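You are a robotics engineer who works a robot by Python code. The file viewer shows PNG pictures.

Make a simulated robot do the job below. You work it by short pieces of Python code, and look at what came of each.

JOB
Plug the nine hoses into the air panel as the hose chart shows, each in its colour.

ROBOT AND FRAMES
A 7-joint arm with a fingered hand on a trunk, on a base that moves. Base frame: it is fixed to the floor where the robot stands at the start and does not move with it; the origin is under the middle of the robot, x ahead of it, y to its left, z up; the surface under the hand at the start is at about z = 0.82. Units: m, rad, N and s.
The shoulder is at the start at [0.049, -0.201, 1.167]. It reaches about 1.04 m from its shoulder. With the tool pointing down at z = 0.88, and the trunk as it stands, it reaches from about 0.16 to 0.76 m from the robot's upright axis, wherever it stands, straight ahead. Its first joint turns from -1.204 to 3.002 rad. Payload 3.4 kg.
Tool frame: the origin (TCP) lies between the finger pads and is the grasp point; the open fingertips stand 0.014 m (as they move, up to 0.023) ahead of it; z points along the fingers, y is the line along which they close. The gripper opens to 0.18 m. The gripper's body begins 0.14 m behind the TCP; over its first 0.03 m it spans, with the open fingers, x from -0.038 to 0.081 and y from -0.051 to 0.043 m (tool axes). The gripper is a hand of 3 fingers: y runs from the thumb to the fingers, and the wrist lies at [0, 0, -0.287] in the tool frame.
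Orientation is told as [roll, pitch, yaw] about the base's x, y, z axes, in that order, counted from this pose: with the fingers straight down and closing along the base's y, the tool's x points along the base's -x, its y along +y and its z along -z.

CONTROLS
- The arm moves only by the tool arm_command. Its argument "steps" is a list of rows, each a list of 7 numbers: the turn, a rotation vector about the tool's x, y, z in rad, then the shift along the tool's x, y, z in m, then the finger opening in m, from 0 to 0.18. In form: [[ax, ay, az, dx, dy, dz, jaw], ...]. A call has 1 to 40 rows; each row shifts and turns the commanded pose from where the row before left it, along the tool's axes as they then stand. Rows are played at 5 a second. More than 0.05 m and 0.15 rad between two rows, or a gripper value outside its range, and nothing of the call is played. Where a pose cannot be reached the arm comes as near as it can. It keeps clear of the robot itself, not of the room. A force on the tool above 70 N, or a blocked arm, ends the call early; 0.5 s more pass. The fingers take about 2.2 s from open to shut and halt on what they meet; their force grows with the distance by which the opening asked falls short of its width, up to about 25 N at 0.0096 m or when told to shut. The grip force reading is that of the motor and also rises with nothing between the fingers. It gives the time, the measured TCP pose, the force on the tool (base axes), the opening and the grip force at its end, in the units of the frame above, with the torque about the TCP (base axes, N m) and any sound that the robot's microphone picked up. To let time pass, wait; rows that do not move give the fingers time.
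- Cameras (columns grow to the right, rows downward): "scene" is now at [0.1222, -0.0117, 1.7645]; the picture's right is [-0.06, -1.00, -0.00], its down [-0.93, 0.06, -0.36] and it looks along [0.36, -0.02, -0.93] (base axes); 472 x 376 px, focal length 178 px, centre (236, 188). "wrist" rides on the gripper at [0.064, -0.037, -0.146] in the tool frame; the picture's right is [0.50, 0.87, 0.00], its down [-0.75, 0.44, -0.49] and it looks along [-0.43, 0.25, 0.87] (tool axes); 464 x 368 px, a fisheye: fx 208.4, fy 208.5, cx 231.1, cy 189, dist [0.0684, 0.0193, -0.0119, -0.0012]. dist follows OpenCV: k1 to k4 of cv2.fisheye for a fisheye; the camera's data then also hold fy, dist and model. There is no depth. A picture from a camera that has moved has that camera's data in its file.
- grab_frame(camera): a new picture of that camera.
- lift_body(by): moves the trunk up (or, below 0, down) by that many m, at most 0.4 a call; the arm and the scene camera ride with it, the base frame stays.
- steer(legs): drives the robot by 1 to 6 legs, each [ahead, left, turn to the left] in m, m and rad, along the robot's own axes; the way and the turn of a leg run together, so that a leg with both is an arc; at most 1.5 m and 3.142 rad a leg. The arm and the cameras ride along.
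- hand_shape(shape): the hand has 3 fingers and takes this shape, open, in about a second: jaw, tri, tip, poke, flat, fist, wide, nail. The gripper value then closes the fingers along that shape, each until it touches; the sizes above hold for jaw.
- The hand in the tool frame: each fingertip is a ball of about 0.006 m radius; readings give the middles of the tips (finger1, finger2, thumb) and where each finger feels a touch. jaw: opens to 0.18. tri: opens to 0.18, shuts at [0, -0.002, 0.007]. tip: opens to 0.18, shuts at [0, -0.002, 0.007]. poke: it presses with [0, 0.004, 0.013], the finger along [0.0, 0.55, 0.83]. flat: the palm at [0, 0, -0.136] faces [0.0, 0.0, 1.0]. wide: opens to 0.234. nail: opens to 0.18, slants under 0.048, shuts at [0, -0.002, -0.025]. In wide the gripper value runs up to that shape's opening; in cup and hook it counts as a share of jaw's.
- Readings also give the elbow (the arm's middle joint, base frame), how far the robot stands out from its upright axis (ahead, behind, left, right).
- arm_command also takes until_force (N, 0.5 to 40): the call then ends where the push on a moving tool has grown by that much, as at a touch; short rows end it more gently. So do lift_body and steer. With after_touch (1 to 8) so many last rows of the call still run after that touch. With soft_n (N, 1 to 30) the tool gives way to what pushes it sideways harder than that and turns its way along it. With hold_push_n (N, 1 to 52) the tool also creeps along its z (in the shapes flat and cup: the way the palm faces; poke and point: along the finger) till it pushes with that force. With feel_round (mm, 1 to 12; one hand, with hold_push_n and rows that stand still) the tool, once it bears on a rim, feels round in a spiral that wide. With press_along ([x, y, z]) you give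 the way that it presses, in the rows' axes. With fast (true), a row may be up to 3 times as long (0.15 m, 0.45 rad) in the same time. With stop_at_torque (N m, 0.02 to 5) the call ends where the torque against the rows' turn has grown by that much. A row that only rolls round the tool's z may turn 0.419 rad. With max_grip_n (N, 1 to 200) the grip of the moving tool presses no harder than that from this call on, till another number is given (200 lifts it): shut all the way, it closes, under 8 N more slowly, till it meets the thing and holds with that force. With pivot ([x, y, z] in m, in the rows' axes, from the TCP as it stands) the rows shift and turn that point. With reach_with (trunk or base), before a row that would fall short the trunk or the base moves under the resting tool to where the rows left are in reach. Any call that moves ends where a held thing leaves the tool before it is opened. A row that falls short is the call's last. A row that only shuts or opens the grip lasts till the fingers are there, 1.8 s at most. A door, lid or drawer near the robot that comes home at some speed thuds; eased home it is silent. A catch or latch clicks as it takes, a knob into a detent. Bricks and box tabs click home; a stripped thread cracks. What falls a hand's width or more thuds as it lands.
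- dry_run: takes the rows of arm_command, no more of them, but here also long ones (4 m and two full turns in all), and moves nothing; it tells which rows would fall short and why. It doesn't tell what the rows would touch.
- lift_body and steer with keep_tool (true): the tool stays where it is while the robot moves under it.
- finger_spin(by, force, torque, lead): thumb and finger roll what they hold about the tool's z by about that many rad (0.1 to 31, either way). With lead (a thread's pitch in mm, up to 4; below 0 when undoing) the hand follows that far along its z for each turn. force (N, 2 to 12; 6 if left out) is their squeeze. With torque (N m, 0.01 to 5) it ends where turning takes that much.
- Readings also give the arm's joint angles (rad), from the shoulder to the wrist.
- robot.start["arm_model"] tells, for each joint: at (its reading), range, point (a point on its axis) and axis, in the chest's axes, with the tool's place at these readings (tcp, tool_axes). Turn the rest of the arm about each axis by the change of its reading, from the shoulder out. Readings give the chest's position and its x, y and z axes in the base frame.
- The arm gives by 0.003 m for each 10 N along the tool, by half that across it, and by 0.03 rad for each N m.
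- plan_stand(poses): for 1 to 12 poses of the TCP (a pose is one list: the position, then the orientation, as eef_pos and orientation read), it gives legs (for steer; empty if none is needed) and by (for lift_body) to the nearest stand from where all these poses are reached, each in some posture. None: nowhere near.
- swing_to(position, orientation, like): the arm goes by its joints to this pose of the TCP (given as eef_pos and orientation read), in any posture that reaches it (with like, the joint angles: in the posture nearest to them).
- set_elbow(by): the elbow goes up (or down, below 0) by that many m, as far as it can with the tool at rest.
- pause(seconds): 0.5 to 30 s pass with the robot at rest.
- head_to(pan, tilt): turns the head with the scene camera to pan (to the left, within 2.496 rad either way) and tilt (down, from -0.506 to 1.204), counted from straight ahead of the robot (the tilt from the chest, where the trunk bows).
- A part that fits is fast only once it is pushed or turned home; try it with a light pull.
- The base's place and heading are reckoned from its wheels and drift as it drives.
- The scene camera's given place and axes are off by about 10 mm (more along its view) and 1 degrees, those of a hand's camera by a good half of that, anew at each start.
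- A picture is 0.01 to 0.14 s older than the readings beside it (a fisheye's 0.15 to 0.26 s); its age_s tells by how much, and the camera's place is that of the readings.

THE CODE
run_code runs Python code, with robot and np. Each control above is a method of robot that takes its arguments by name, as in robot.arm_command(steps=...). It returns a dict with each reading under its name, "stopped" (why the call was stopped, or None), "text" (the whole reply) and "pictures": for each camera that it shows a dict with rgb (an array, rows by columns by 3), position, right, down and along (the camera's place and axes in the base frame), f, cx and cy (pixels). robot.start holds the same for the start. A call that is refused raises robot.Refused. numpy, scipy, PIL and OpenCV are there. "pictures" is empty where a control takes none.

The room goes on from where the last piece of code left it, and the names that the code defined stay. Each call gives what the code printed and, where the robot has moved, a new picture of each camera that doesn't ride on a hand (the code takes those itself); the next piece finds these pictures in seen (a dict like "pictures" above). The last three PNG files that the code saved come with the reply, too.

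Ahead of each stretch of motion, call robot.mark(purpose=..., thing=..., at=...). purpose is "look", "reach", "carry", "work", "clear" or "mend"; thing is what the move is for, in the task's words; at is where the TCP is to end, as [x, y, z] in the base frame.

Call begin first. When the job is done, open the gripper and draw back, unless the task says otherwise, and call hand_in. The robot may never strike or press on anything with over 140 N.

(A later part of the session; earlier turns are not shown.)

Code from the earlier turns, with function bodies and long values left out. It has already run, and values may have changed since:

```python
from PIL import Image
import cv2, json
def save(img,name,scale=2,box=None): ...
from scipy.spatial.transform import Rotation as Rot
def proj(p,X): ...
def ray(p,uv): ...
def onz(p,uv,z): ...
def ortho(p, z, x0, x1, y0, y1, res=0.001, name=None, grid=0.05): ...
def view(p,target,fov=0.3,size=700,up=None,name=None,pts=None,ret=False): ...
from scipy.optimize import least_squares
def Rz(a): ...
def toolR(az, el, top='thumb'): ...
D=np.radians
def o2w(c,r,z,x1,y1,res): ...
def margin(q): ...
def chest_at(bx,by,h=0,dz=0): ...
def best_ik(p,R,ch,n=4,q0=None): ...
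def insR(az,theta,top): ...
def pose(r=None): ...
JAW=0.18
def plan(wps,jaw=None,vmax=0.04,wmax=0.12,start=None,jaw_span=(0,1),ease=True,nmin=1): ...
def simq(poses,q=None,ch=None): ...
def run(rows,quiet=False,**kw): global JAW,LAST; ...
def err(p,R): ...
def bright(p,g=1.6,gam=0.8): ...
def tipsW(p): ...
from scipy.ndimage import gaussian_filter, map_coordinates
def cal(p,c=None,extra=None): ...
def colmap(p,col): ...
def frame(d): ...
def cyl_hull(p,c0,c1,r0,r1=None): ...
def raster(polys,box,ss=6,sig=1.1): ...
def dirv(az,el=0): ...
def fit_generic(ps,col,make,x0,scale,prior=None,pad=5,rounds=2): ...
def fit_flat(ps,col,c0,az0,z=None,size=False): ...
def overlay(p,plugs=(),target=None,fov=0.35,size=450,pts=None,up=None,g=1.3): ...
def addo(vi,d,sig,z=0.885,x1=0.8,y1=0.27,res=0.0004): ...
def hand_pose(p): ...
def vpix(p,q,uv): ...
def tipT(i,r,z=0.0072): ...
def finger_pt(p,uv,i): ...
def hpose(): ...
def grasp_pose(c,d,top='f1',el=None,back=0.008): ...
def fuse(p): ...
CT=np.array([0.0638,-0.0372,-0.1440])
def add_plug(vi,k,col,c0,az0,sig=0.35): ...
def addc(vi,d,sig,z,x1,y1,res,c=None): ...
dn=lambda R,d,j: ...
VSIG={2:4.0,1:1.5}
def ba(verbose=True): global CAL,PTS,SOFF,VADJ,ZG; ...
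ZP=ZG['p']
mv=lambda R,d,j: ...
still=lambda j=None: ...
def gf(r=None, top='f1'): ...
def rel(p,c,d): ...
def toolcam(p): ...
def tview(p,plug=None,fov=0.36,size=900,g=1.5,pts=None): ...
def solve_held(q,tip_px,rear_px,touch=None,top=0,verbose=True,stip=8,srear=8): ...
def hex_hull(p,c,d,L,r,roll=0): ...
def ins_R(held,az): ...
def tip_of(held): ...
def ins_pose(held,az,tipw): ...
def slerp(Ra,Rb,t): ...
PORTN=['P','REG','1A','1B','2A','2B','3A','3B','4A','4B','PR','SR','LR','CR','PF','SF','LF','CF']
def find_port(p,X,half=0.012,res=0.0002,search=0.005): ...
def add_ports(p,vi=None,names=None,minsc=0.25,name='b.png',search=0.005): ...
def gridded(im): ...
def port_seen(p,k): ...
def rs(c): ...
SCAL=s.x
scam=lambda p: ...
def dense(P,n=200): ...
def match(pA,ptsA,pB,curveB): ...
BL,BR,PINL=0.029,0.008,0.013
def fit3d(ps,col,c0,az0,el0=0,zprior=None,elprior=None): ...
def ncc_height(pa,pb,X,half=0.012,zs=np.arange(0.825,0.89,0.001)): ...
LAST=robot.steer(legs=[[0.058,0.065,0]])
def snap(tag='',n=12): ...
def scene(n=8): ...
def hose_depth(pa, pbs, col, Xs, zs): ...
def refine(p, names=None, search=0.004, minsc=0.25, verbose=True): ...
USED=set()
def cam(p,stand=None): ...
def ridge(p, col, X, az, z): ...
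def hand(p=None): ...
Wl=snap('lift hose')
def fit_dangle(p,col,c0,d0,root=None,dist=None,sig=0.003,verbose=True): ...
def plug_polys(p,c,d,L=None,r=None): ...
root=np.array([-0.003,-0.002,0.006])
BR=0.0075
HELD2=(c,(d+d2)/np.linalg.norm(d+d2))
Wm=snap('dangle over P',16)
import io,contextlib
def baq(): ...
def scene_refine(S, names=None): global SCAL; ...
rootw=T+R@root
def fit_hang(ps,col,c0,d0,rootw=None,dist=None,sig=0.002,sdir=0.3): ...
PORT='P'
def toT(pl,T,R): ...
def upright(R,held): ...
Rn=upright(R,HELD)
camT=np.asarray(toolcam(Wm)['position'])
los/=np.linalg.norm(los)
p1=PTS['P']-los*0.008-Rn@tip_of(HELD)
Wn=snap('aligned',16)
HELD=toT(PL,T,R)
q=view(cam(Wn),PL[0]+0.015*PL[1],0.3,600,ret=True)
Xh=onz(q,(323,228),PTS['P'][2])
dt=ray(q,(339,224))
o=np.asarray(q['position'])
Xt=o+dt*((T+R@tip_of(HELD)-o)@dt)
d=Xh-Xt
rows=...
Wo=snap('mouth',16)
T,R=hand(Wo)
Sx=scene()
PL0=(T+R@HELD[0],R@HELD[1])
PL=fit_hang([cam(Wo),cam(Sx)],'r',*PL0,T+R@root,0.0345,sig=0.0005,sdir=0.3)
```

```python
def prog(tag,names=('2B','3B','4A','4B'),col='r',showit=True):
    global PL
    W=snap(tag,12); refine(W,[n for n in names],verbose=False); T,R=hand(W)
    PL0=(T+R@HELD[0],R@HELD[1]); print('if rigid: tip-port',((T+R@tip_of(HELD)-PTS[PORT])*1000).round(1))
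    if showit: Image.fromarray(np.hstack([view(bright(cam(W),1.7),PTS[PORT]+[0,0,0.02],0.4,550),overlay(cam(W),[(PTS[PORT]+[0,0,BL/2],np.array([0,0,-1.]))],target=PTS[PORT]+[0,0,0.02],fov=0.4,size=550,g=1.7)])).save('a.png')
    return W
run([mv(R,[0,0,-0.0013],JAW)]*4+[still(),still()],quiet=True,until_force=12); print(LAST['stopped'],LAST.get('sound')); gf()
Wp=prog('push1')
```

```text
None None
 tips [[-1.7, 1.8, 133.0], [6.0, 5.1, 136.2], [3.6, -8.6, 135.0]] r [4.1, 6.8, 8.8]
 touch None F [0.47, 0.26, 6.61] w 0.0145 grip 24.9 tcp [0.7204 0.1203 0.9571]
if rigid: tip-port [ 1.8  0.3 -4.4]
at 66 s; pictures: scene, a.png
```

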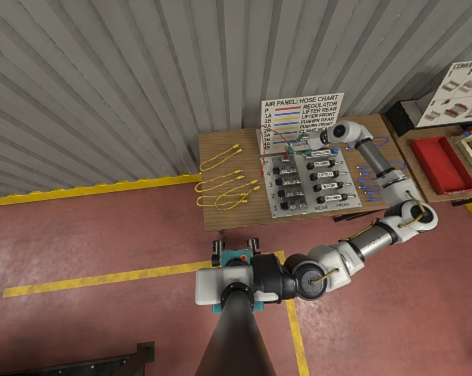

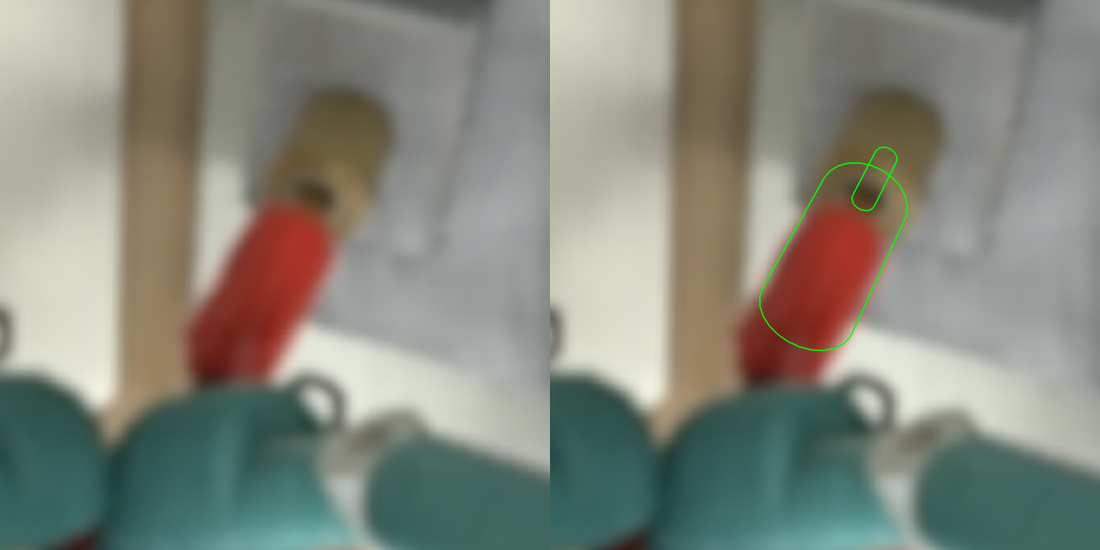

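```python
def deconv(p,sig=1.0,it=25):
    im=np.asarray(p['rgb'],np.float32)+1; est=im.copy(); b=lambda a: cv2.GaussianBlur(a,(0,0),sig)
    for i in range(it): est=est*b(im/b(est))
    q=dict(p); q['rgb']=est-1; return q
Wp2=snap('push1b',40); Wp2['adj']=Wp.get('adj')
ims=[]
for p in (Wm,Wo,Wp2):
    ims.append(view(bright(deconv(cam(p),1.0,15),1.9),PTS['P']+[0,0,0.004],0.16,430,pts=[(PTS['P'],0.0003)]))
Image.fromarray(np.hstack(ims)).save('a.png')
PL=fit_hang([cam(Wp2)],'r',*PL,T+R@root,0.0345,sig=0.0005,sdir=0.3)
```

```text
code13:3: RuntimeWarning: invalid value encountered in power
  q=dict(p); q['rgb']=np.clip((np.asarray(p['rgb'])/255.)**gam*g*255*0.85,0,255); return q
code3:15: RuntimeWarning: invalid value encountered in cast
  im=np.clip(cv2.remap(np.asarray(p['rgb'],np.float32),uv[...,0],uv[...,1],cv2.INTER_CUBIC),0,255).astype(np.uint8).copy()
centre [0.7189 0.1216 0.9075] dir [-0.036 -0.045 -0.998] tip-port [-0.5 -0.4 -1.9] root dist 0.0346 4.66
at 66 s; pictures: a.png
```

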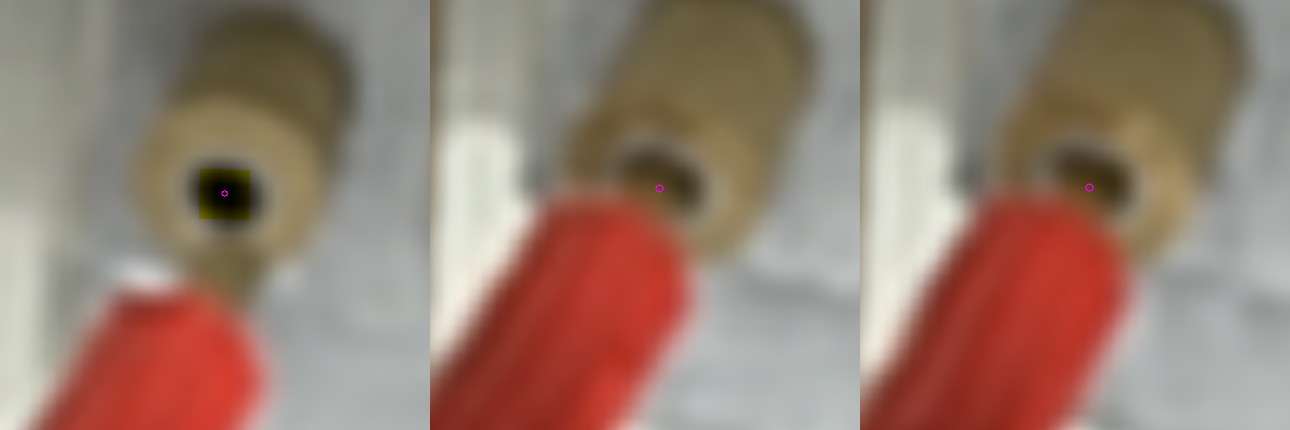

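```python
def bright(p,g=1.6,gam=0.8):
    q=dict(p); q['rgb']=np.clip((np.clip(np.asarray(p['rgb']),0,None)/255.)**gam*g*255*0.85,0,255); return q
T,R=hand(Wp)
run([mv(R,[0,0,-0.0012],JAW)]*4+[still(),still()],quiet=True,until_force=8); print(LAST['stopped'],LAST.get('sound')); gf()
Wq=prog('push2')
```

```text
None None
 tips [[-1.7, 1.5, 125.2], [6.0, 5.1, 129.2], [3.6, -8.6, 128.0]] r [4.4, 6.8, 8.8]
 touch None F [1.22, 0.1, 7.16] w 0.0145 grip 24.9 tcp [0.7207 0.1195 0.9501]
if rigid: tip-port [  1.8  -0.4 -10.6]
at 68 s; pictures: scene, a.png
```

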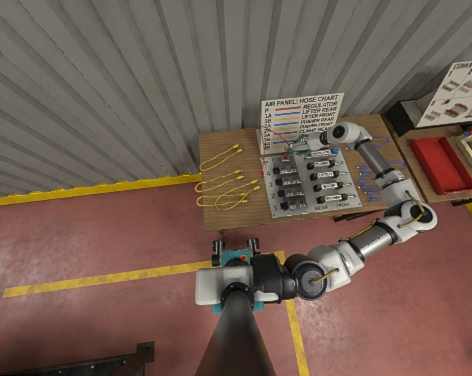

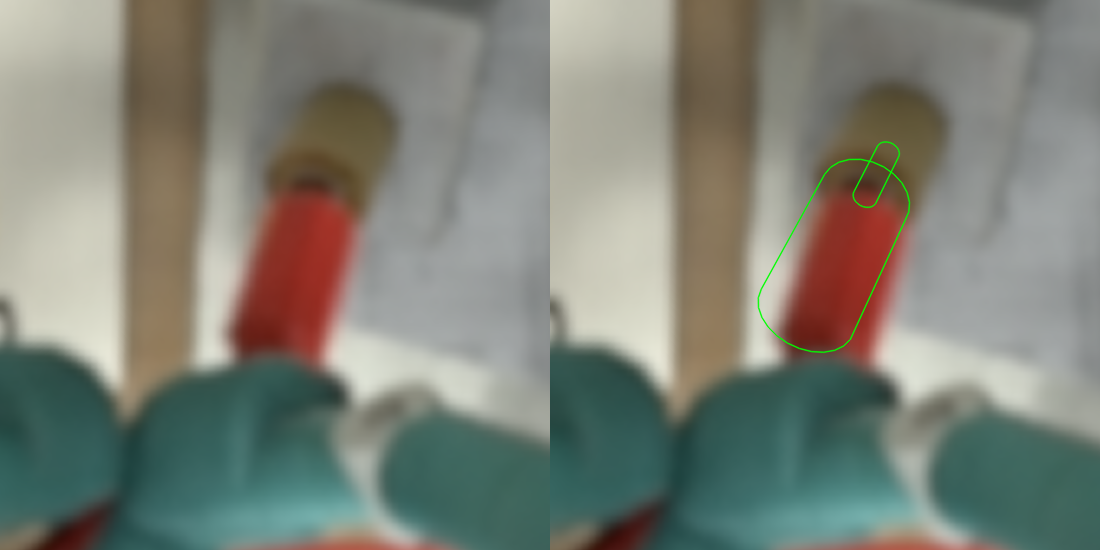

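```python
run([mv(R,[0,0,0.0015],JAW)]*3+[still(),still()],quiet=True); print(LAST['stopped'],LAST.get('sound')); gf()
Wr=prog('ease')
```

```text
None None
 tips [[-1.7, 1.6, 128.5], [6.0, 5.1, 132.5], [3.6, -8.6, 131.2]] r [4.4, 6.8, 8.8]
 touch None F [0.87, -0.26, 2.61] w 0.0144 grip 25.6 tcp [0.7188 0.1185 0.9534]
if rigid: tip-port [ 1.  -0.9 -8.2]
at 69 s; pictures: scene, a.png
```

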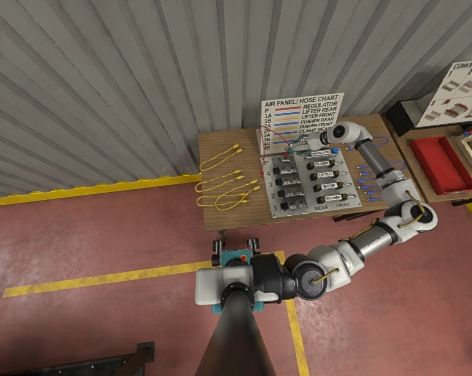

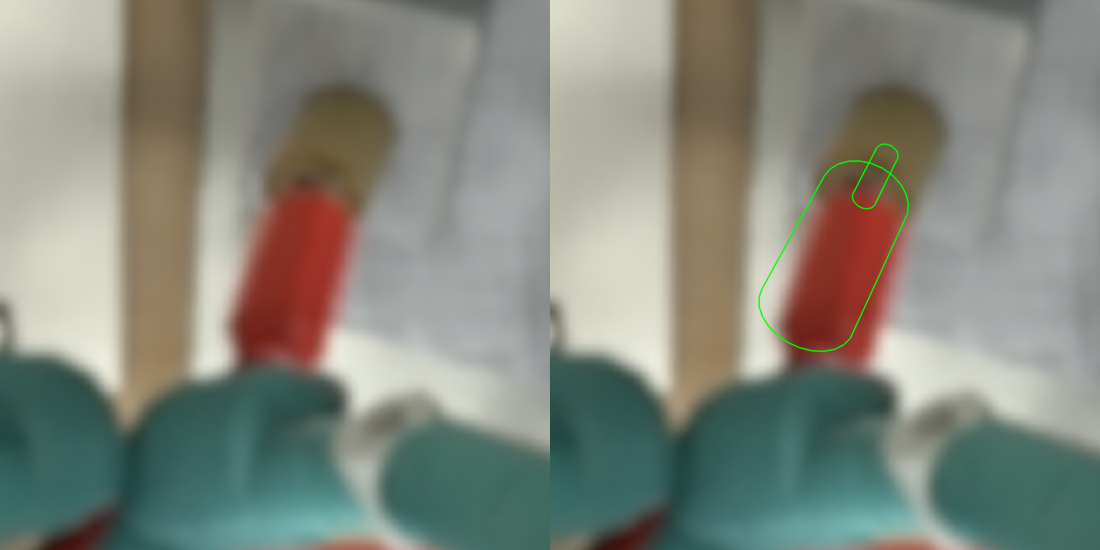

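```python
T,R=hand(Wr)
Rv=toolR(D(75),D(75),'thumb')@Rz(np.pi)@Rz(-2*np.pi/3); print(np.degrees(Rot.from_matrix(R.T@Rv).magnitude()))
p1=PTS['P']+[-0.002,0,0.052]-Rv@[0,0,0.007]
rows=[mv(R,[0,0,0.001],0.024),still(0.036)]
JAW=0.036
r2,_=plan([(p1,Rv)],start=(T+[0,0,0.001],R),vmax=0.006,wmax=0.08,ease=False)
robot.mark(purpose='work',thing='push red plug home in port P',at=[float(v) for v in PTS['P']+[0,0,0.026]])
run(rows+r2+[still(),still()],quiet=True); gf()
Ws=snap('released'); refine(Ws,['2B','3B','4A','4B','CR','LR','REG']); Sx=scene()
def fit_inport(ps,col,k,s0=0.008,d0=(0,0)):
    Pp=PTS[k]
    def mk(x):
        d=np.array([x[1],x[2],-1.]); d/=np.linalg.norm(d); return Pp+[x[3],x[4],0]-d*(x[0]+BL/2),d,BL,BR
    x,cost=fit_generic(ps,col,mk,[s0,d0[0],d0[1],0,0],[1e-3,0.05,0.05,1e-3,1e-3],prior=lambda x:np.r_[x[3:5]/0.0005]); c,d,_,_=mk(x)
    print(k,'stands out %.1f mm'%(x[0]*1000),'dir',d.round(2),round(cost,1)); return c,d
PL=fit_inport([cam(Ws)],'r','P')
Image.fromarray(np.hstack([view(bright(cam(Ws),1.5),PL[0],0.6,550),overlay(cam(Ws),[PL],fov=0.6,size=550,g=1.5)])).save('a.png')
```

```text
40.845322203569104
 tips [[-21.4, 0.1, 104.7], [13.7, 20.6, 114.0], [12.4, -21.2, 113.5]] r [24.3, 23.9, 23.7]
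 touch None F [0.11, -0.06, -0.2] w 0.0341 grip 0.0 tcp [0.715  0.1197 0.9385]
ports ['4A', 'CR', 'LR', 'REG'] adj [-0.3  1.6  0.7  0.2  0.9 -2.7] rms px 0.12
P stands out 12.0 mm dir [-0.07  0.13 -0.99] 13.2
at 73 s; pictures: scene, a.png
```

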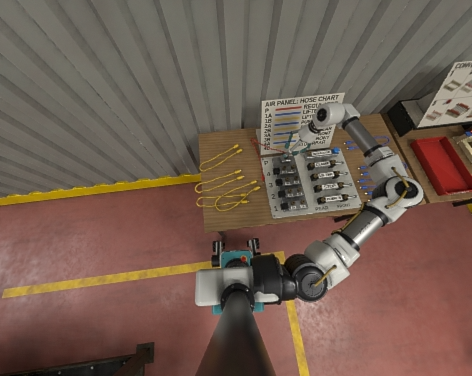

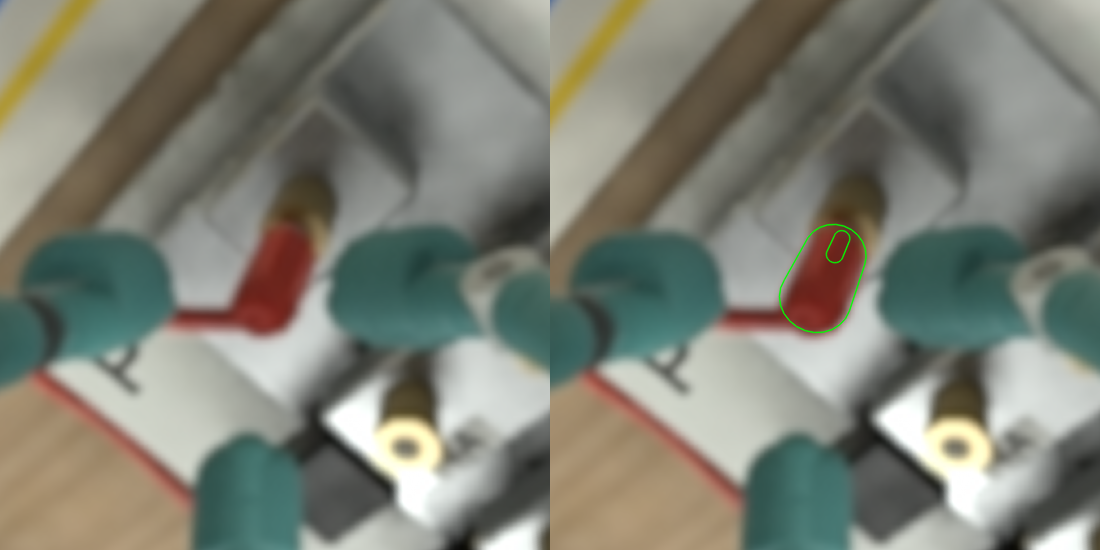

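```python
q=view(cam(Ws),PL[0],0.6,550,ret=True); rear=PL[0]-PL[1]*BL/2; print('rear',rear.round(4))
for dz in (-0.008,0,0.008): 
    X=onz(q,(178,319),rear[2]+dz); print(dz,X.round(4),np.degrees(np.arctan2(*(X-rear)[[1,0]])).round())
save(bright(Ws,1.3)['rgb'],'w.png',2.2); save(np.clip(Sx['rgb'],0,255),'s.png',6,(225,110,325,200))
```

```text
rear [0.7212 0.1159 0.9225]
-0.008 [0.7277 0.1398 0.9145] 75.0
0 [0.7295 0.1344 0.9225] 66.0
0.008 [0.7312 0.1289 0.9305] 52.0
at 73 s; pictures: w.png, s.png
```

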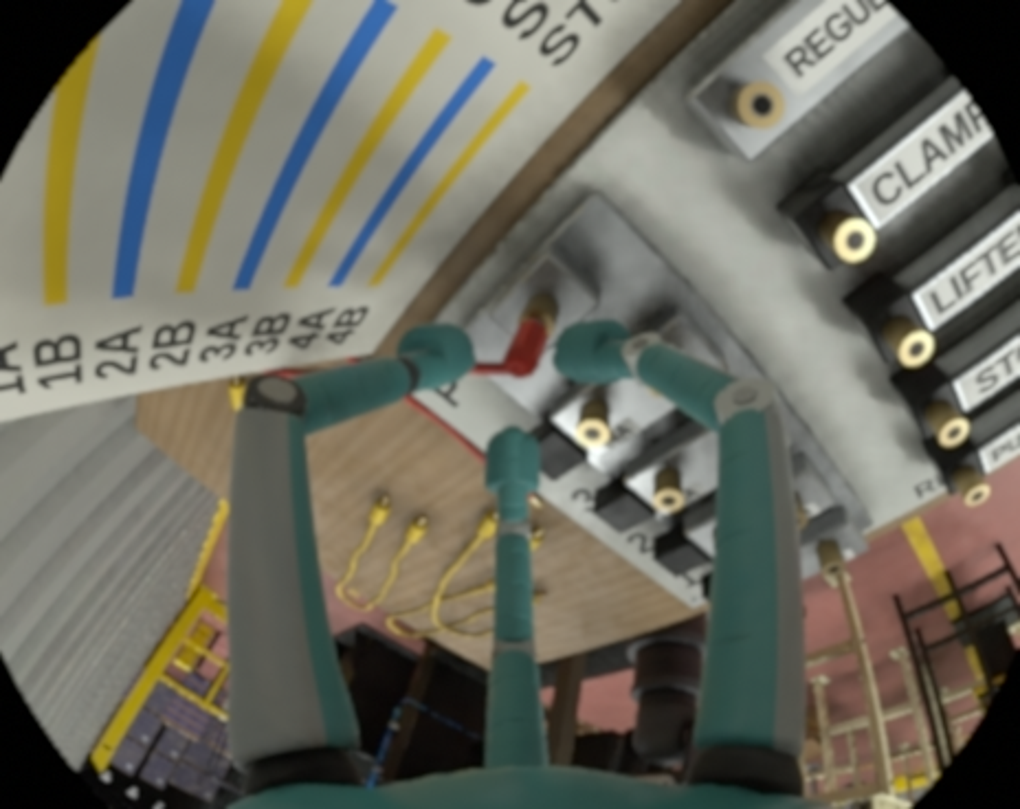

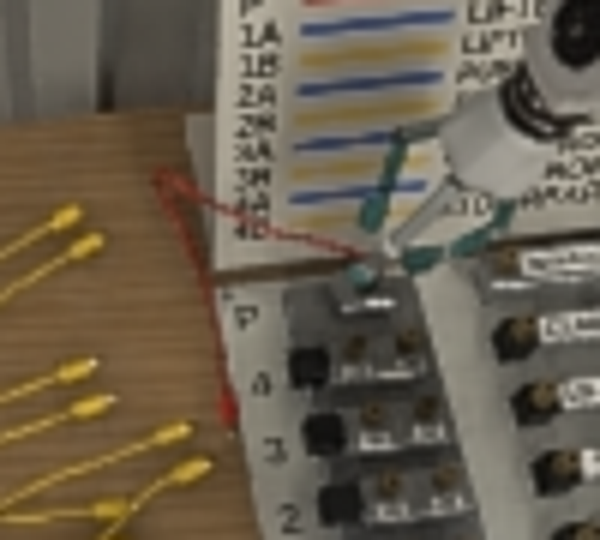

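```python
T,R=hand(Ws); cg=PL[0]-PL[1]*0.003
p2=cg-Rv@[0,0,0.006]
rows,_=plan([(p2,Rv)],start=(T,R),vmax=0.008,ease=False)
rows+=[still(0.036),still(0.024),still(0.014),still(0.008),still(0.008),still(0.008)]
run(rows,quiet=True); gf(); print(LAST['fingertips'])
Wt=snap('regrip'); Image.fromarray(tview(Wt,fov=0.55,size=550)['rgb']).save('b.png')
lat=np.r_[(PTS['P']-cg)[:2],0]
run([mv(Rv,lat/3+[0,0,-0.001],JAW)]*3+[mv(Rv,[0,0,-0.0015],JAW)]*11,until_force=16); gf()
Wu=prog('push3',names=['4A','CR','LR','REG'])
```

```text
tips [[-8.0, 1.1, 90.5], [6.3, 11.1, 92.5], [6.9, -10.0, 93.0]] r [9.2, 12.3, 11.6]
 touch [[0.0053, 0.0022, 0.0053], [-0.0078, 0.0043, 0.0053], [0.0003, -0.0081, 0.0036]] F [-1.18, 0.53, -0.03] w 0.0213 grip 25.1 tcp [0.7204 0.1148 0.9158]
[[0.0074, 0.0054, 0.003], [-0.01, 0.0071, 0.0048], [-0.0003, -0.0116, 0.0045]]
clock: 79.2
eef_pos: [0.7194, 0.1166, 0.9093]
orientation: [-0.14, -0.223, 1.851]
contact_force: [-1.6, -2.8, 3.8]
wrist_torque: [-0.07, -0.02, -0.01]
gripper_width: 0.0217
grasp_force: 24.6
fingertips: [[0.0073, 0.005, 0.0034], [-0.01, 0.0071, 0.0048], [-0.0003, -0.0116, 0.0045]]
touch: [[0.0049, 0.0023, 0.0048], [-0.0076, 0.0044, 0.0051], [0.0004, -0.0081, 0.0039]]
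joint angles: [1.902, 1.031, -1.92, 1.342, -1.197, 1.321, -0.026]
joints allow a turn about the tool's z of: [3.142, -2.967]
heard: snap
stopped in row 14: the force on the tool changed by as much as was asked; the commanded pose now lies on the row's line, as far along as the tool got
 tips [[-7.7, 0.4, 83.7], [5.9, 11.3, 85.9], [7.3, -9.7, 86.6]] r [8.8, 12.3, 11.6]
 touch [[0.0049, 0.0023, 0.0048], [-0.0076, 0.0044, 0.0051], [0.0004, -0.0081, 0.0039]] F [-1.6, -2.8, 3.8] w 0.0217 grip 24.6 tcp [0.7194 0.1166 0.9093]
if rigid: tip-port [  6.9 -29.7 -47. ]
at 79 s; pictures: scene, b.png, a.png
```

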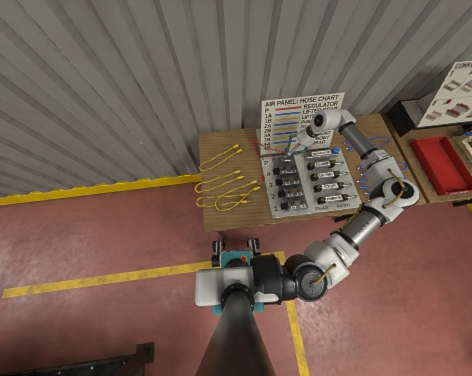

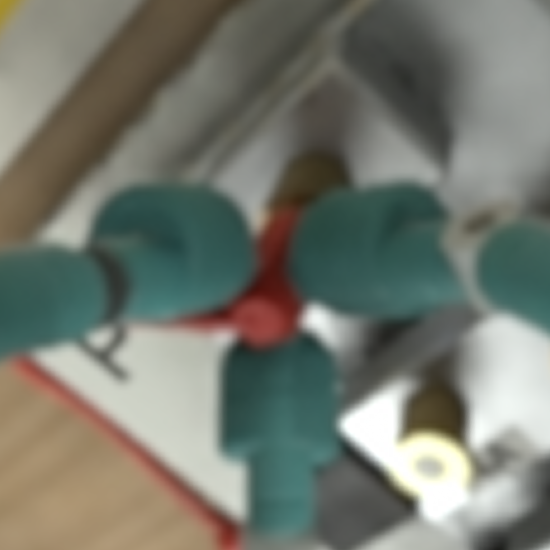

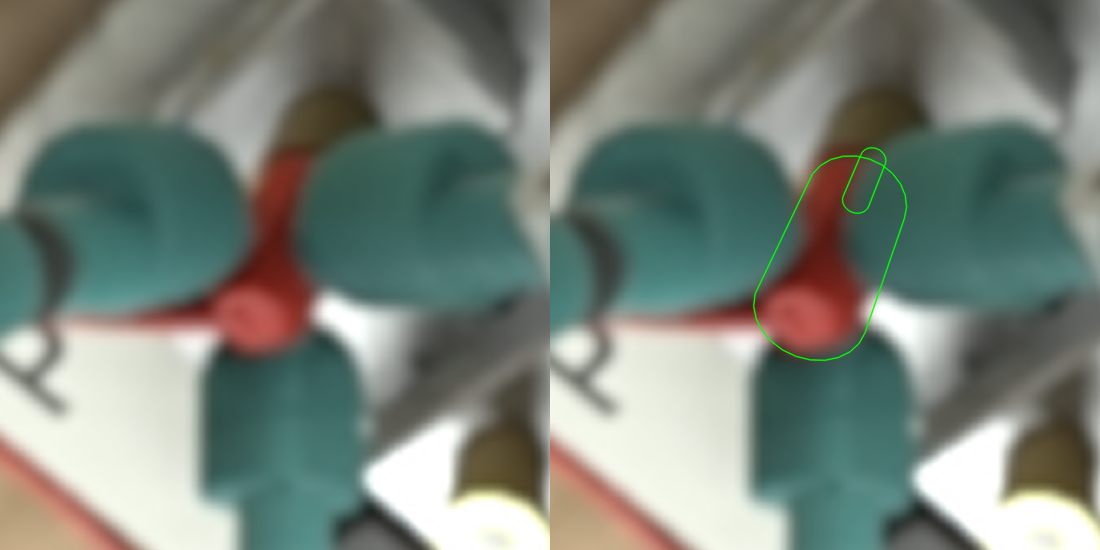

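```python
USED={'P'}
Sx=scene()
X0=onz(cam(Sx),(225+228/6-0.4,110+410/6-0.4),ZP); print(X0.round(4))
Image.fromarray(np.hstack([ortho(bright(cam(p),1.3),ZP,0.55,0.90,0.18,0.38,0.0005) for p in (Sx,Wu,Ws)])).save('a.png')
```

```text
[0.6129 0.2579 0.8277]
at 79 s; pictures: a.png
```

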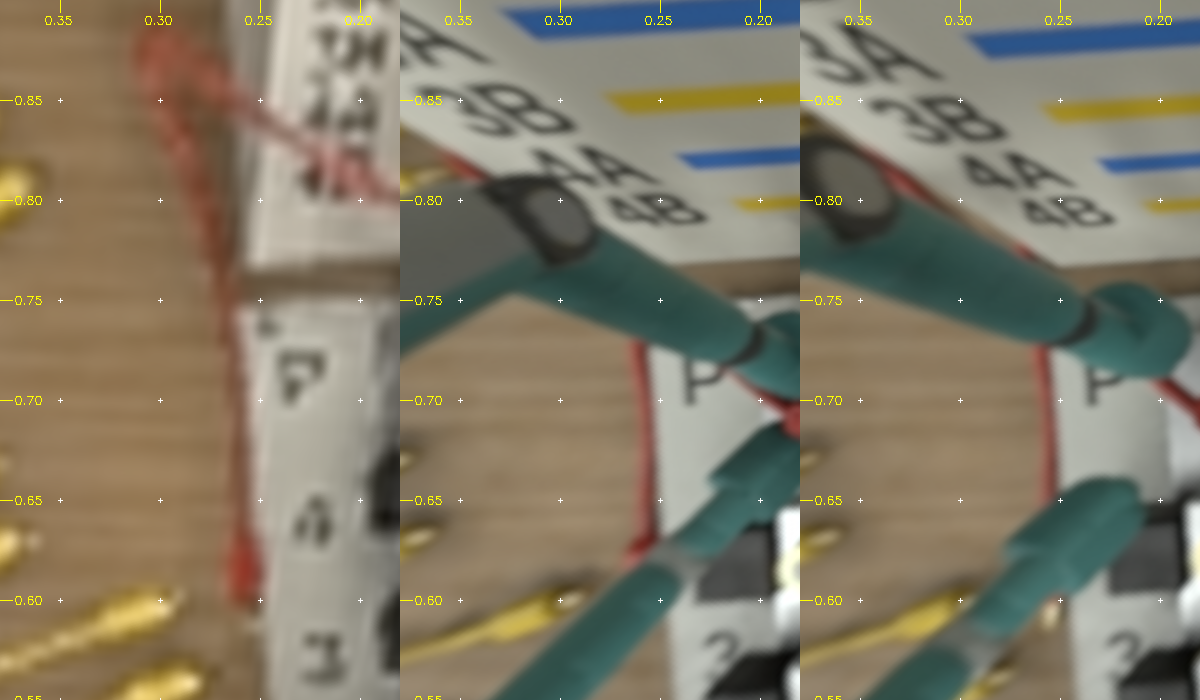

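```python
T,R=hand(Wu)
Rg=toolR(D(-155),D(54),'f1'); pre=np.array([0.622,0.262,0.842])+Rg@(CT*0.3)
up=T+[0,0,0.05]
r1=[still(0.026),mv(R,[0,0,0.004],0.036)]; JAW=0.036
rows,poses=plan([(up,slerp(R,Rg,0.05)),((up+pre)/2+[0,0,0.045],slerp(R,Rg,0.55)),(pre,Rg)],jaw=0.04,start=(T+[0,0,0.004],R),vmax=0.03,wmax=0.12)
qs=simq(poses); print(len(rows),qs[-1][0].round(2),max(e for q,e in qs),robot.dry_run(steps=r1+rows)['text'])
JAW=0.008
```

```text
14 [ 1.79  0.35 -2.06  0.93 -1.17  1.92  1.11] 5.322311565589898e-16 every row is in reach
fingertips at the last pose, as now bent (base frame): [[0.636, 0.25, 0.884], [0.641, 0.263, 0.874], [0.65, 0.245, 0.875]]
at 79 s; pictures: scene
```

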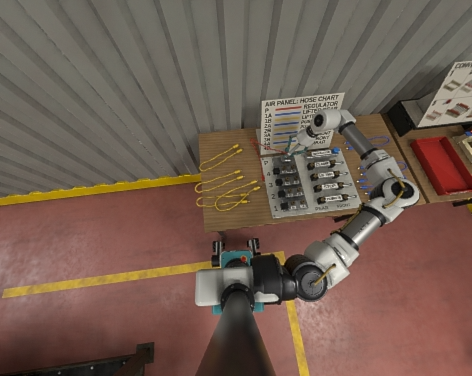

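```python
robot.mark(purpose='clear',thing='red plug in port P',at=[float(v) for v in up])
run(r1+rows[:3],quiet=True) if False else None
robot.mark(purpose='reach',thing='red hose, second plug',at=[0.63,0.27,0.84])
run(r1+rows+[still(0.04),still(0.04)],quiet=True); print(LAST['stopped'],LAST['eef_pos'])
Wv=snap('pre R2'); refine(Wv)
R2=fit3d([cam(Wv)],'r',[0.613,0.257,ZP],D(180),0,zprior=(ZP,0.0002),elprior=(0,0.02))
save(bright(Wv,1.3)['rgb'],'w.png',2.0)
ortho(bright(cam(Wv),1.3),ZP,0.54,0.72,0.20,0.38,0.00025,'a.png',grid=0.02);
```

```text
None [0.6438, 0.253, 0.881]
ports ['1B'] adj [ 1.  -2.4 -0.6 -0.3 -1.4  2.7] rms px 0.14
plug [0.6179 0.2538 0.8278] az 183.0 el 2.4 5.24
at 84 s; pictures: scene, w.png, a.png
```

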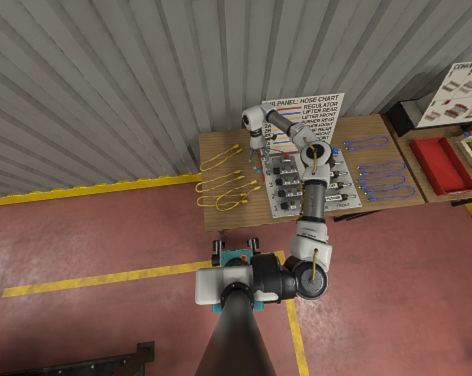

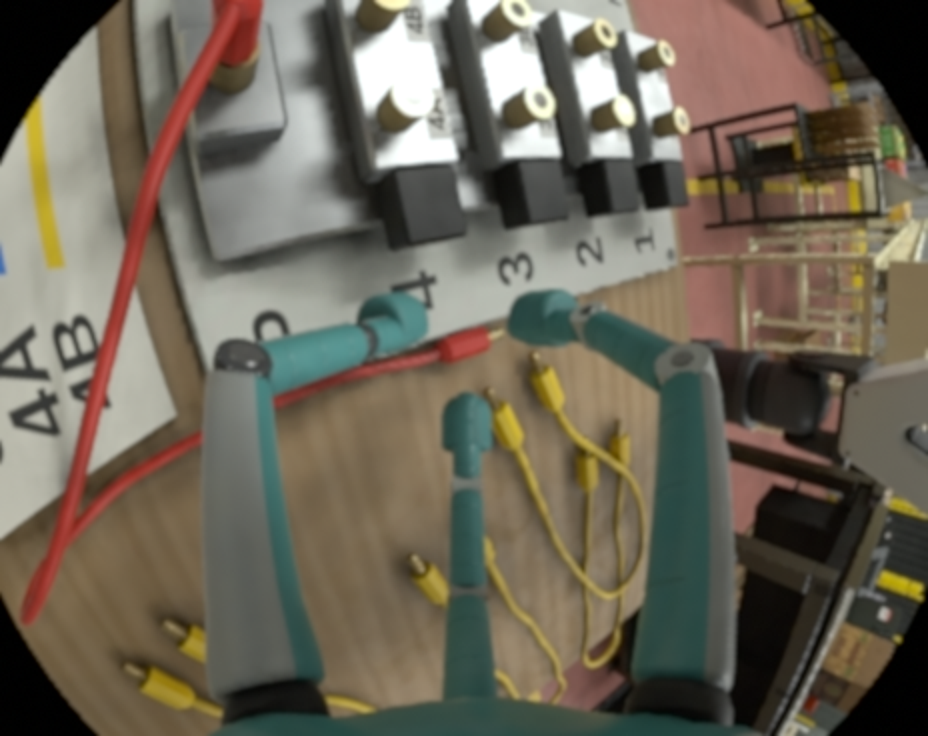

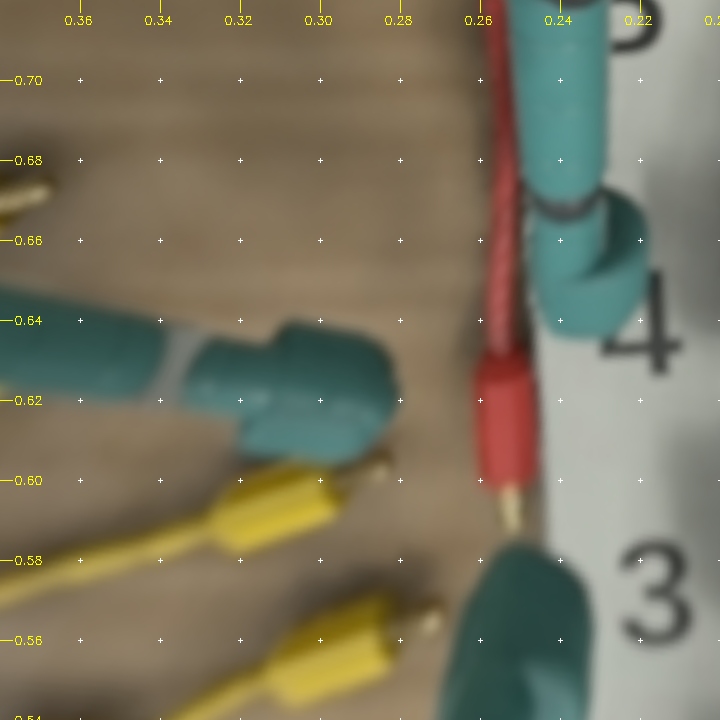

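```python
Wv.pop('adj',None); T,R=hand(Wv)
Rg=toolR(D(-165),D(54),'f1'); tt=Rg@tipT(2,0.0218,0.007)
path=np.array([(0.6295,0.238,0.85),(0.6295,0.238,0.8355),(0.6295,0.248,0.835),(0.630,0.256,0.834),(0.631,0.262,0.8315),(0.632,0.271,0.8298)])
r1,_=plan([(path[0]-tt,Rg),(path[1]-tt+[0,0,0.002],Rg)],jaw=0.031,start=(T,R),vmax=0.015,wmax=0.08); JAW=0.031
r2,_=plan([(p-tt,Rg) for p in path[1:]],start=(path[1]-tt+[0,0,0.002],Rg),vmax=0.0045,ease=False)
print(robot.dry_run(steps=r1+r2)['text'].split('\n')[0])
robot.mark(purpose='work',thing='slide the second red plug off the panel edge',at=[float(v) for v in path[-1]-tt])
run(r1,quiet=True); run(r2+[still(),still()],until_force=9,quiet=True); print(LAST['stopped']); gf()
Ww=snap('R2 nudged')
ortho(bright(cam(Ww),1.3),ZP,0.55,0.73,0.20,0.38,0.00025,'a.png',grid=0.02);
```

```text
every row is in reach
None
 tips [[21.9, -0.5, 28.6], [-4.1, -17.5, 9.5], [-5.5, 19.5, 10.4]] r [21.5, 20.5, 22.6]
 touch None F [0.08, 0.08, 0.29] w 0.031 grip 0.0 tcp [0.6218 0.2881 0.8421]
at 87 s; pictures: scene, a.png
```

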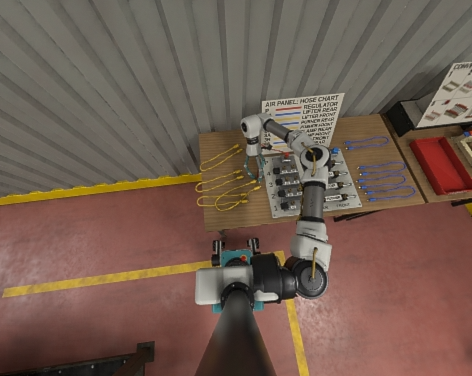

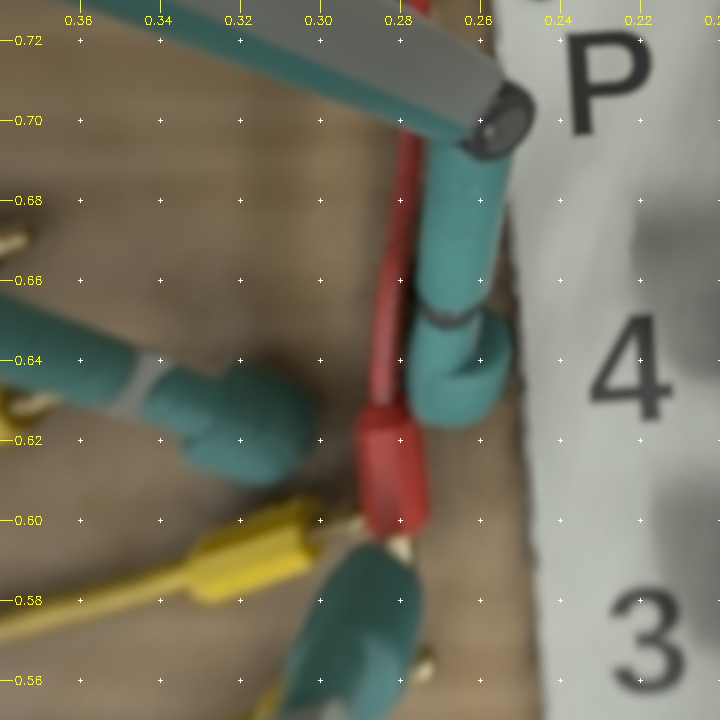

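```python
ZT=0.8207
def touch_z(R,jaw,zt=None): 
    r=jaw/2+0.0063; return (ZT if zt is None else zt)+0.0073-(R@tipT(1,r,0.007))[2]
def close_rows(R,j0,drop=0.0048,end=0.003):
    js=np.linspace(j0,0.007,5)[1:]
    return [mv(R,[0,0,-drop*w],j) for w,j in zip((0.3,0.28,0.24,0.18),js)]+[still(end)]*3
T,R=hand(Ww); Rg=toolR(D(179),D(52),'f1')
G=np.array([0.6435,0.2838,0]); G[2]=touch_z(Rg,0.026)
rows,_=plan([(G+[0,0,0.002],Rg)],jaw=0.026,start=(T,R),vmax=0.007,wmax=0.08,ease=False)
rows+=[mv(Rg,[0,0,-0.003],0.026),still(0.026)]
robot.mark(purpose='reach',thing='red hose, just behind its second plug',at=[float(v) for v in G])
run(rows,quiet=True); gf()
Wx=snap('R2 at hose'); ia=tview(Wx,fov=0.6,size=550,g=1.3)['rgb']
Image.fromarray(ia).save('a.png')
```

```text
tips [[18.8, 0.9, 27.3], [-1.9, -17.3, 9.5], [-3.6, 16.8, 9.1]] r [18.8, 19.3, 19.6]
 touch [None, None, [-0.0036, -0.02, 0.0147]] F [0.9, -0.3, 2.6] w 0.0255 grip 0.0 tcp [0.643  0.2828 0.8409]
at 89 s; pictures: scene, a.png
```

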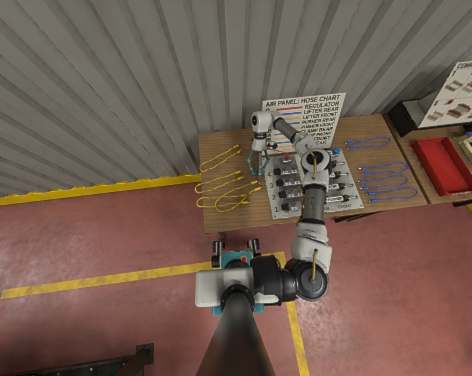

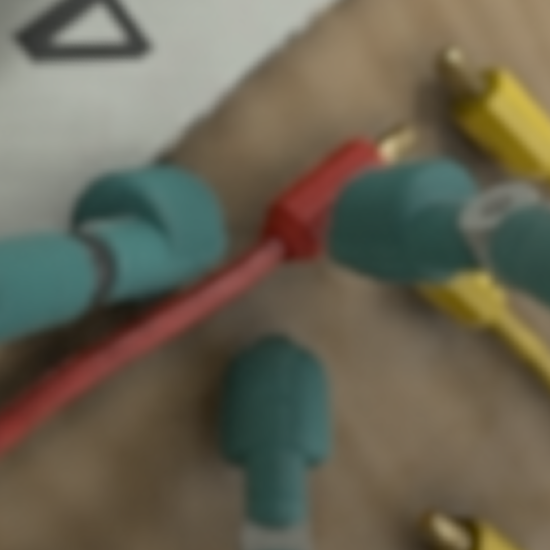

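```python
T,R=hand(Wx); X=ridge(cam(Wx),'r',np.array([0.643,0.2838,0.826]),D(179),0.826); print('hose',X.round(4),'tcp',T.round(4))
rows=[mv(Rg,[0,X[1]-T[1],-0.0012],0.026)]+close_rows(Rg,0.026)
run(rows,quiet=True); gf()
robot.mark(purpose='carry',thing='red hose, second plug to the regulator port',at=[float(v) for v in PTS['REG']+[0,0,0.06]])
run([mv(Rg,[0,0,0.006],JAW),mv(Rg,[0,0,0.014],JAW),mv(Rg,[0,0,0.018],JAW),mv(Rg,[0,0,0.012],JAW),still(),still()],quiet=True); gf()
Wy=snap('R2 lifted'); Image.fromarray(gridded(tview(Wy,fov=0.6,size=700,g=1.3)['rgb'])).save('a.png')
```

```text
hose [0.6429 0.2794 0.826 ] tcp [0.6437 0.2824 0.8404]
 tips [[3.8, 0.8, 13.4], [0.1, -6.0, 9.8], [-1.0, 8.2, 8.1]] r [2.3, 6.7, 9.5]
 touch [None, None, [-0.0013, -0.0068, 0.0092]] F [0.99, -0.52, 5.43] w 0.0132 grip 18.7 tcp [0.6432 0.2801 0.8347]
 tips [[3.8, 0.8, 61.0], [1.1, -6.3, 56.8], [-1.0, 8.2, 55.7]] r [2.3, 6.8, 9.5]
 touch None F [-0.8, 0.37, 0.14] w 0.0114 grip 11.0 tcp [0.644  0.2792 0.8823]
at 93 s; pictures: scene, a.png
```

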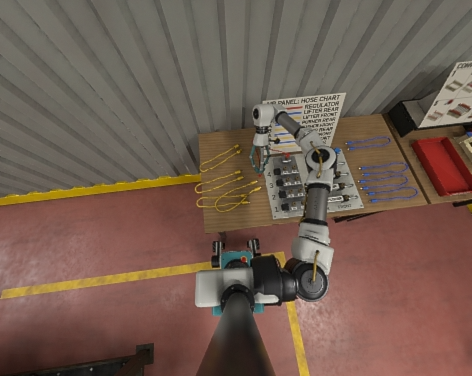

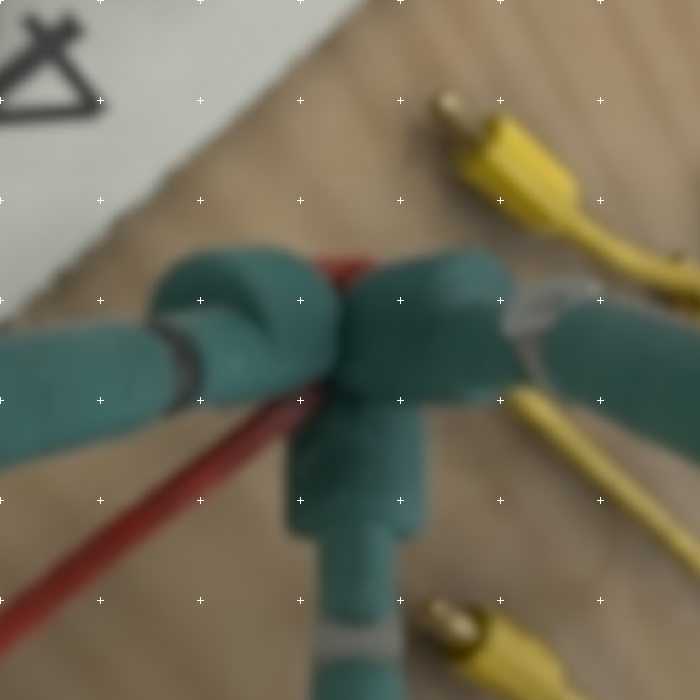

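```python
T,R=hand(Wy); old=toT((np.array([0.612,0.282,ZP]),dirv(D(187))),T,R)
Sx=scene()
a=tview(Wy,old,fov=0.9,size=600,g=1.5)['rgb']
b=view(bright(cam(Sx),1.3),[0.66,0.27,0.86],0.3,600,pts=[(T,0.002),(np.array([0.612,0.282,ZP]),0.002)])
Image.fromarray(np.hstack([a,b])).save('a.png')
```

```text
at 93 s; pictures: a.png
```

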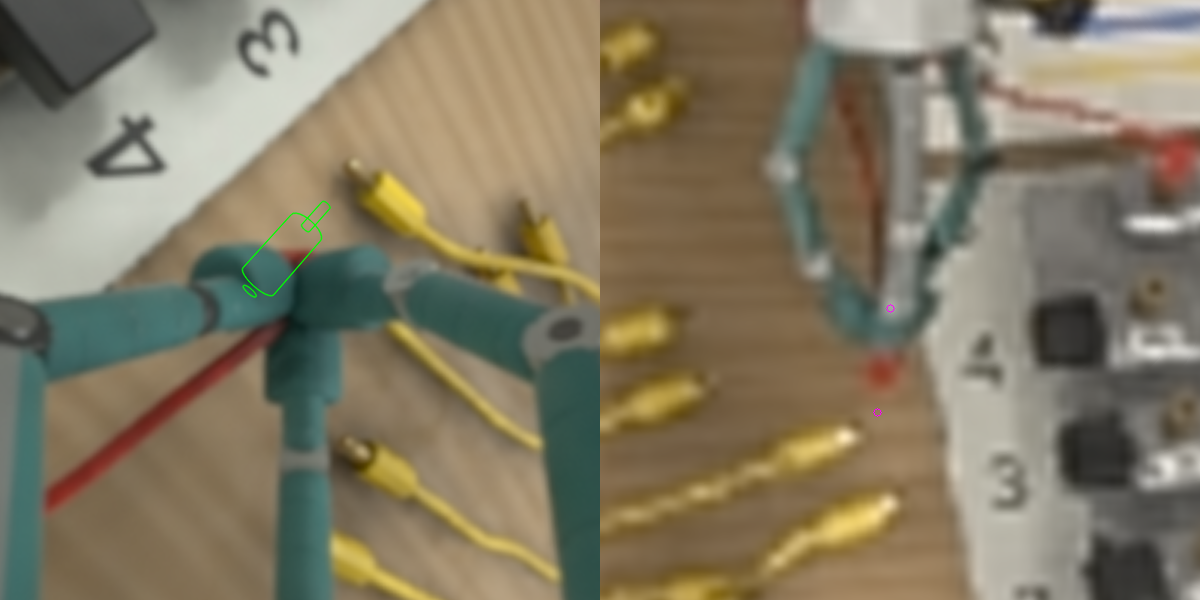

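```python
def seg_in_hand(p,col,top=0,verbose=True):
    # the hose behind the fingers, taken to lie in the hand's plane of symmetry
    q=toolcam(p); a=D([30,150,270][top]); f=np.array([np.cos(a),np.sin(a),0]); A=colmap(p,col)[0]; pts=[]
    for u in np.arange(0.014,0.05,0.003):
        zs=np.arange(-0.08,0.02,0.0003); P=-u*f+np.outer(zs,[0,0,1.]); uv=proj(q,P); m=map_coordinates(A,[uv[:,1],uv[:,0]],order=1)
        if m.max()>0.5:
            w=np.clip(m-0.5*m.max(),0,None); pts.append((u,(w*zs).sum()/w.sum()))
    pts=np.array(pts)
    if verbose: print((pts*1000).round(1).tolist())
    return pts
seg_in_hand(Wy,'r'); seg_in_hand(Wm,'r'); seg_in_hand(Wl,'r');
print(LAST['fingertips'])
```

```text
[[14.0, 0.4], [17.0, -0.3], [20.0, -1.8], [23.0, -3.8], [26.0, -4.9], [29.0, -5.9], [32.0, -7.5], [35.0, -9.1], [38.0, -10.4], [41.0, -11.6], [44.0, -13.4], [47.0, -15.3], [50.0, -16.9]]
[[14.0, -3.4], [17.0, -5.2], [20.0, -6.3], [23.0, -10.0], [26.0, -12.7], [29.0, -14.5], [32.0, -13.9], [35.0, -13.8], [38.0, -14.7], [41.0, -17.3], [44.0, -20.3], [47.0, -21.8], [50.0, -20.3]]
[[14.0, -7.2], [17.0, -10.7], [20.0, -13.9], [23.0, -17.0], [26.0, -19.8], [29.0, -23.5], [32.0, -26.4], [35.0, -29.3], [38.0, -32.7], [41.0, -34.2], [44.0, -35.2], [47.0, -37.1], [50.0, -38.8]]
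[[0.0023, 0.0004, 0.0034], [-0.0054, 0.0042, 0.005], [-0.0001, -0.0095, 0.0046]]
at 93 s; pictures: none, as the robot has not moved
```

```python
F1=np.array([np.cos(D(30)),np.sin(D(30)),0]); ZZ=np.array([0,0,1.])
joint=0.0135*F1+0.015*ZZ; JL=0.039   # hose joint in the hand; joint to pin tip
def hang_pose(k,az,theta,h,joint):
    R=insR(az,theta,'f1'); return PTS[k]+[0,0,h+JL]-R@joint,R
PORT='REG'; T,R=hand(Wy)
pe,Re=hang_pose('REG',D(10),D(35),0.016,joint)
wps=[(T+[0.005,-0.02,0.08],slerp(R,Re,0.25)),([0.69,0.11,1.01],slerp(R,Re,0.6)),(pe+[-0.004,0.008,0.025],slerp(R,Re,0.97)),(pe,Re)]
rows,poses=plan(wps,start=(T,R),vmax=0.025,wmax=0.1)
qs=simq(poses); print(len(rows),qs[-1][0].round(2),max(e for q,e in qs),robot.dry_run(steps=rows)['text'].split('\n')[0])
run(rows+[still(),still(),still()],quiet=True); print(LAST['stopped']); gf()
Wz=snap('over REG',16); refine(Wz); Sx=scene(); T,R=hand(Wz)
Image.fromarray(np.hstack([gridded(tview(Wz,None,fov=0.75,size=700,g=1.3,pts=[(R.T@(PTS[PORT]-T),0.002),(joint,0.002)])['rgb']),view(bright(cam(Sx),1.2),[0.75,0.08,0.92],0.5,700)])).save('a.png')
```

```text
19 [ 1.72  1.43 -1.55  1.61 -1.56  1.02  1.05] 7.44354889079711e-16 every row is in reach
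None
 tips [[-0.9, -0.0, 132.0], [5.0, 6.4, 134.8], [6.6, -8.1, 136.4]] r [3.8, 6.8, 9.5]
 touch None F [0.27, -0.21, -0.03] w 0.0113 grip 11.0 tcp [ 0.7323 -0.0163  0.9574]
ports ['REG', '3A', '3B', '4A', '4B', 'LR', 'CR'] adj [ 0.8  2.1  0.2 -0.  -1.6  2.3] rms px 0.2
at 97 s; pictures: scene, a.png
```

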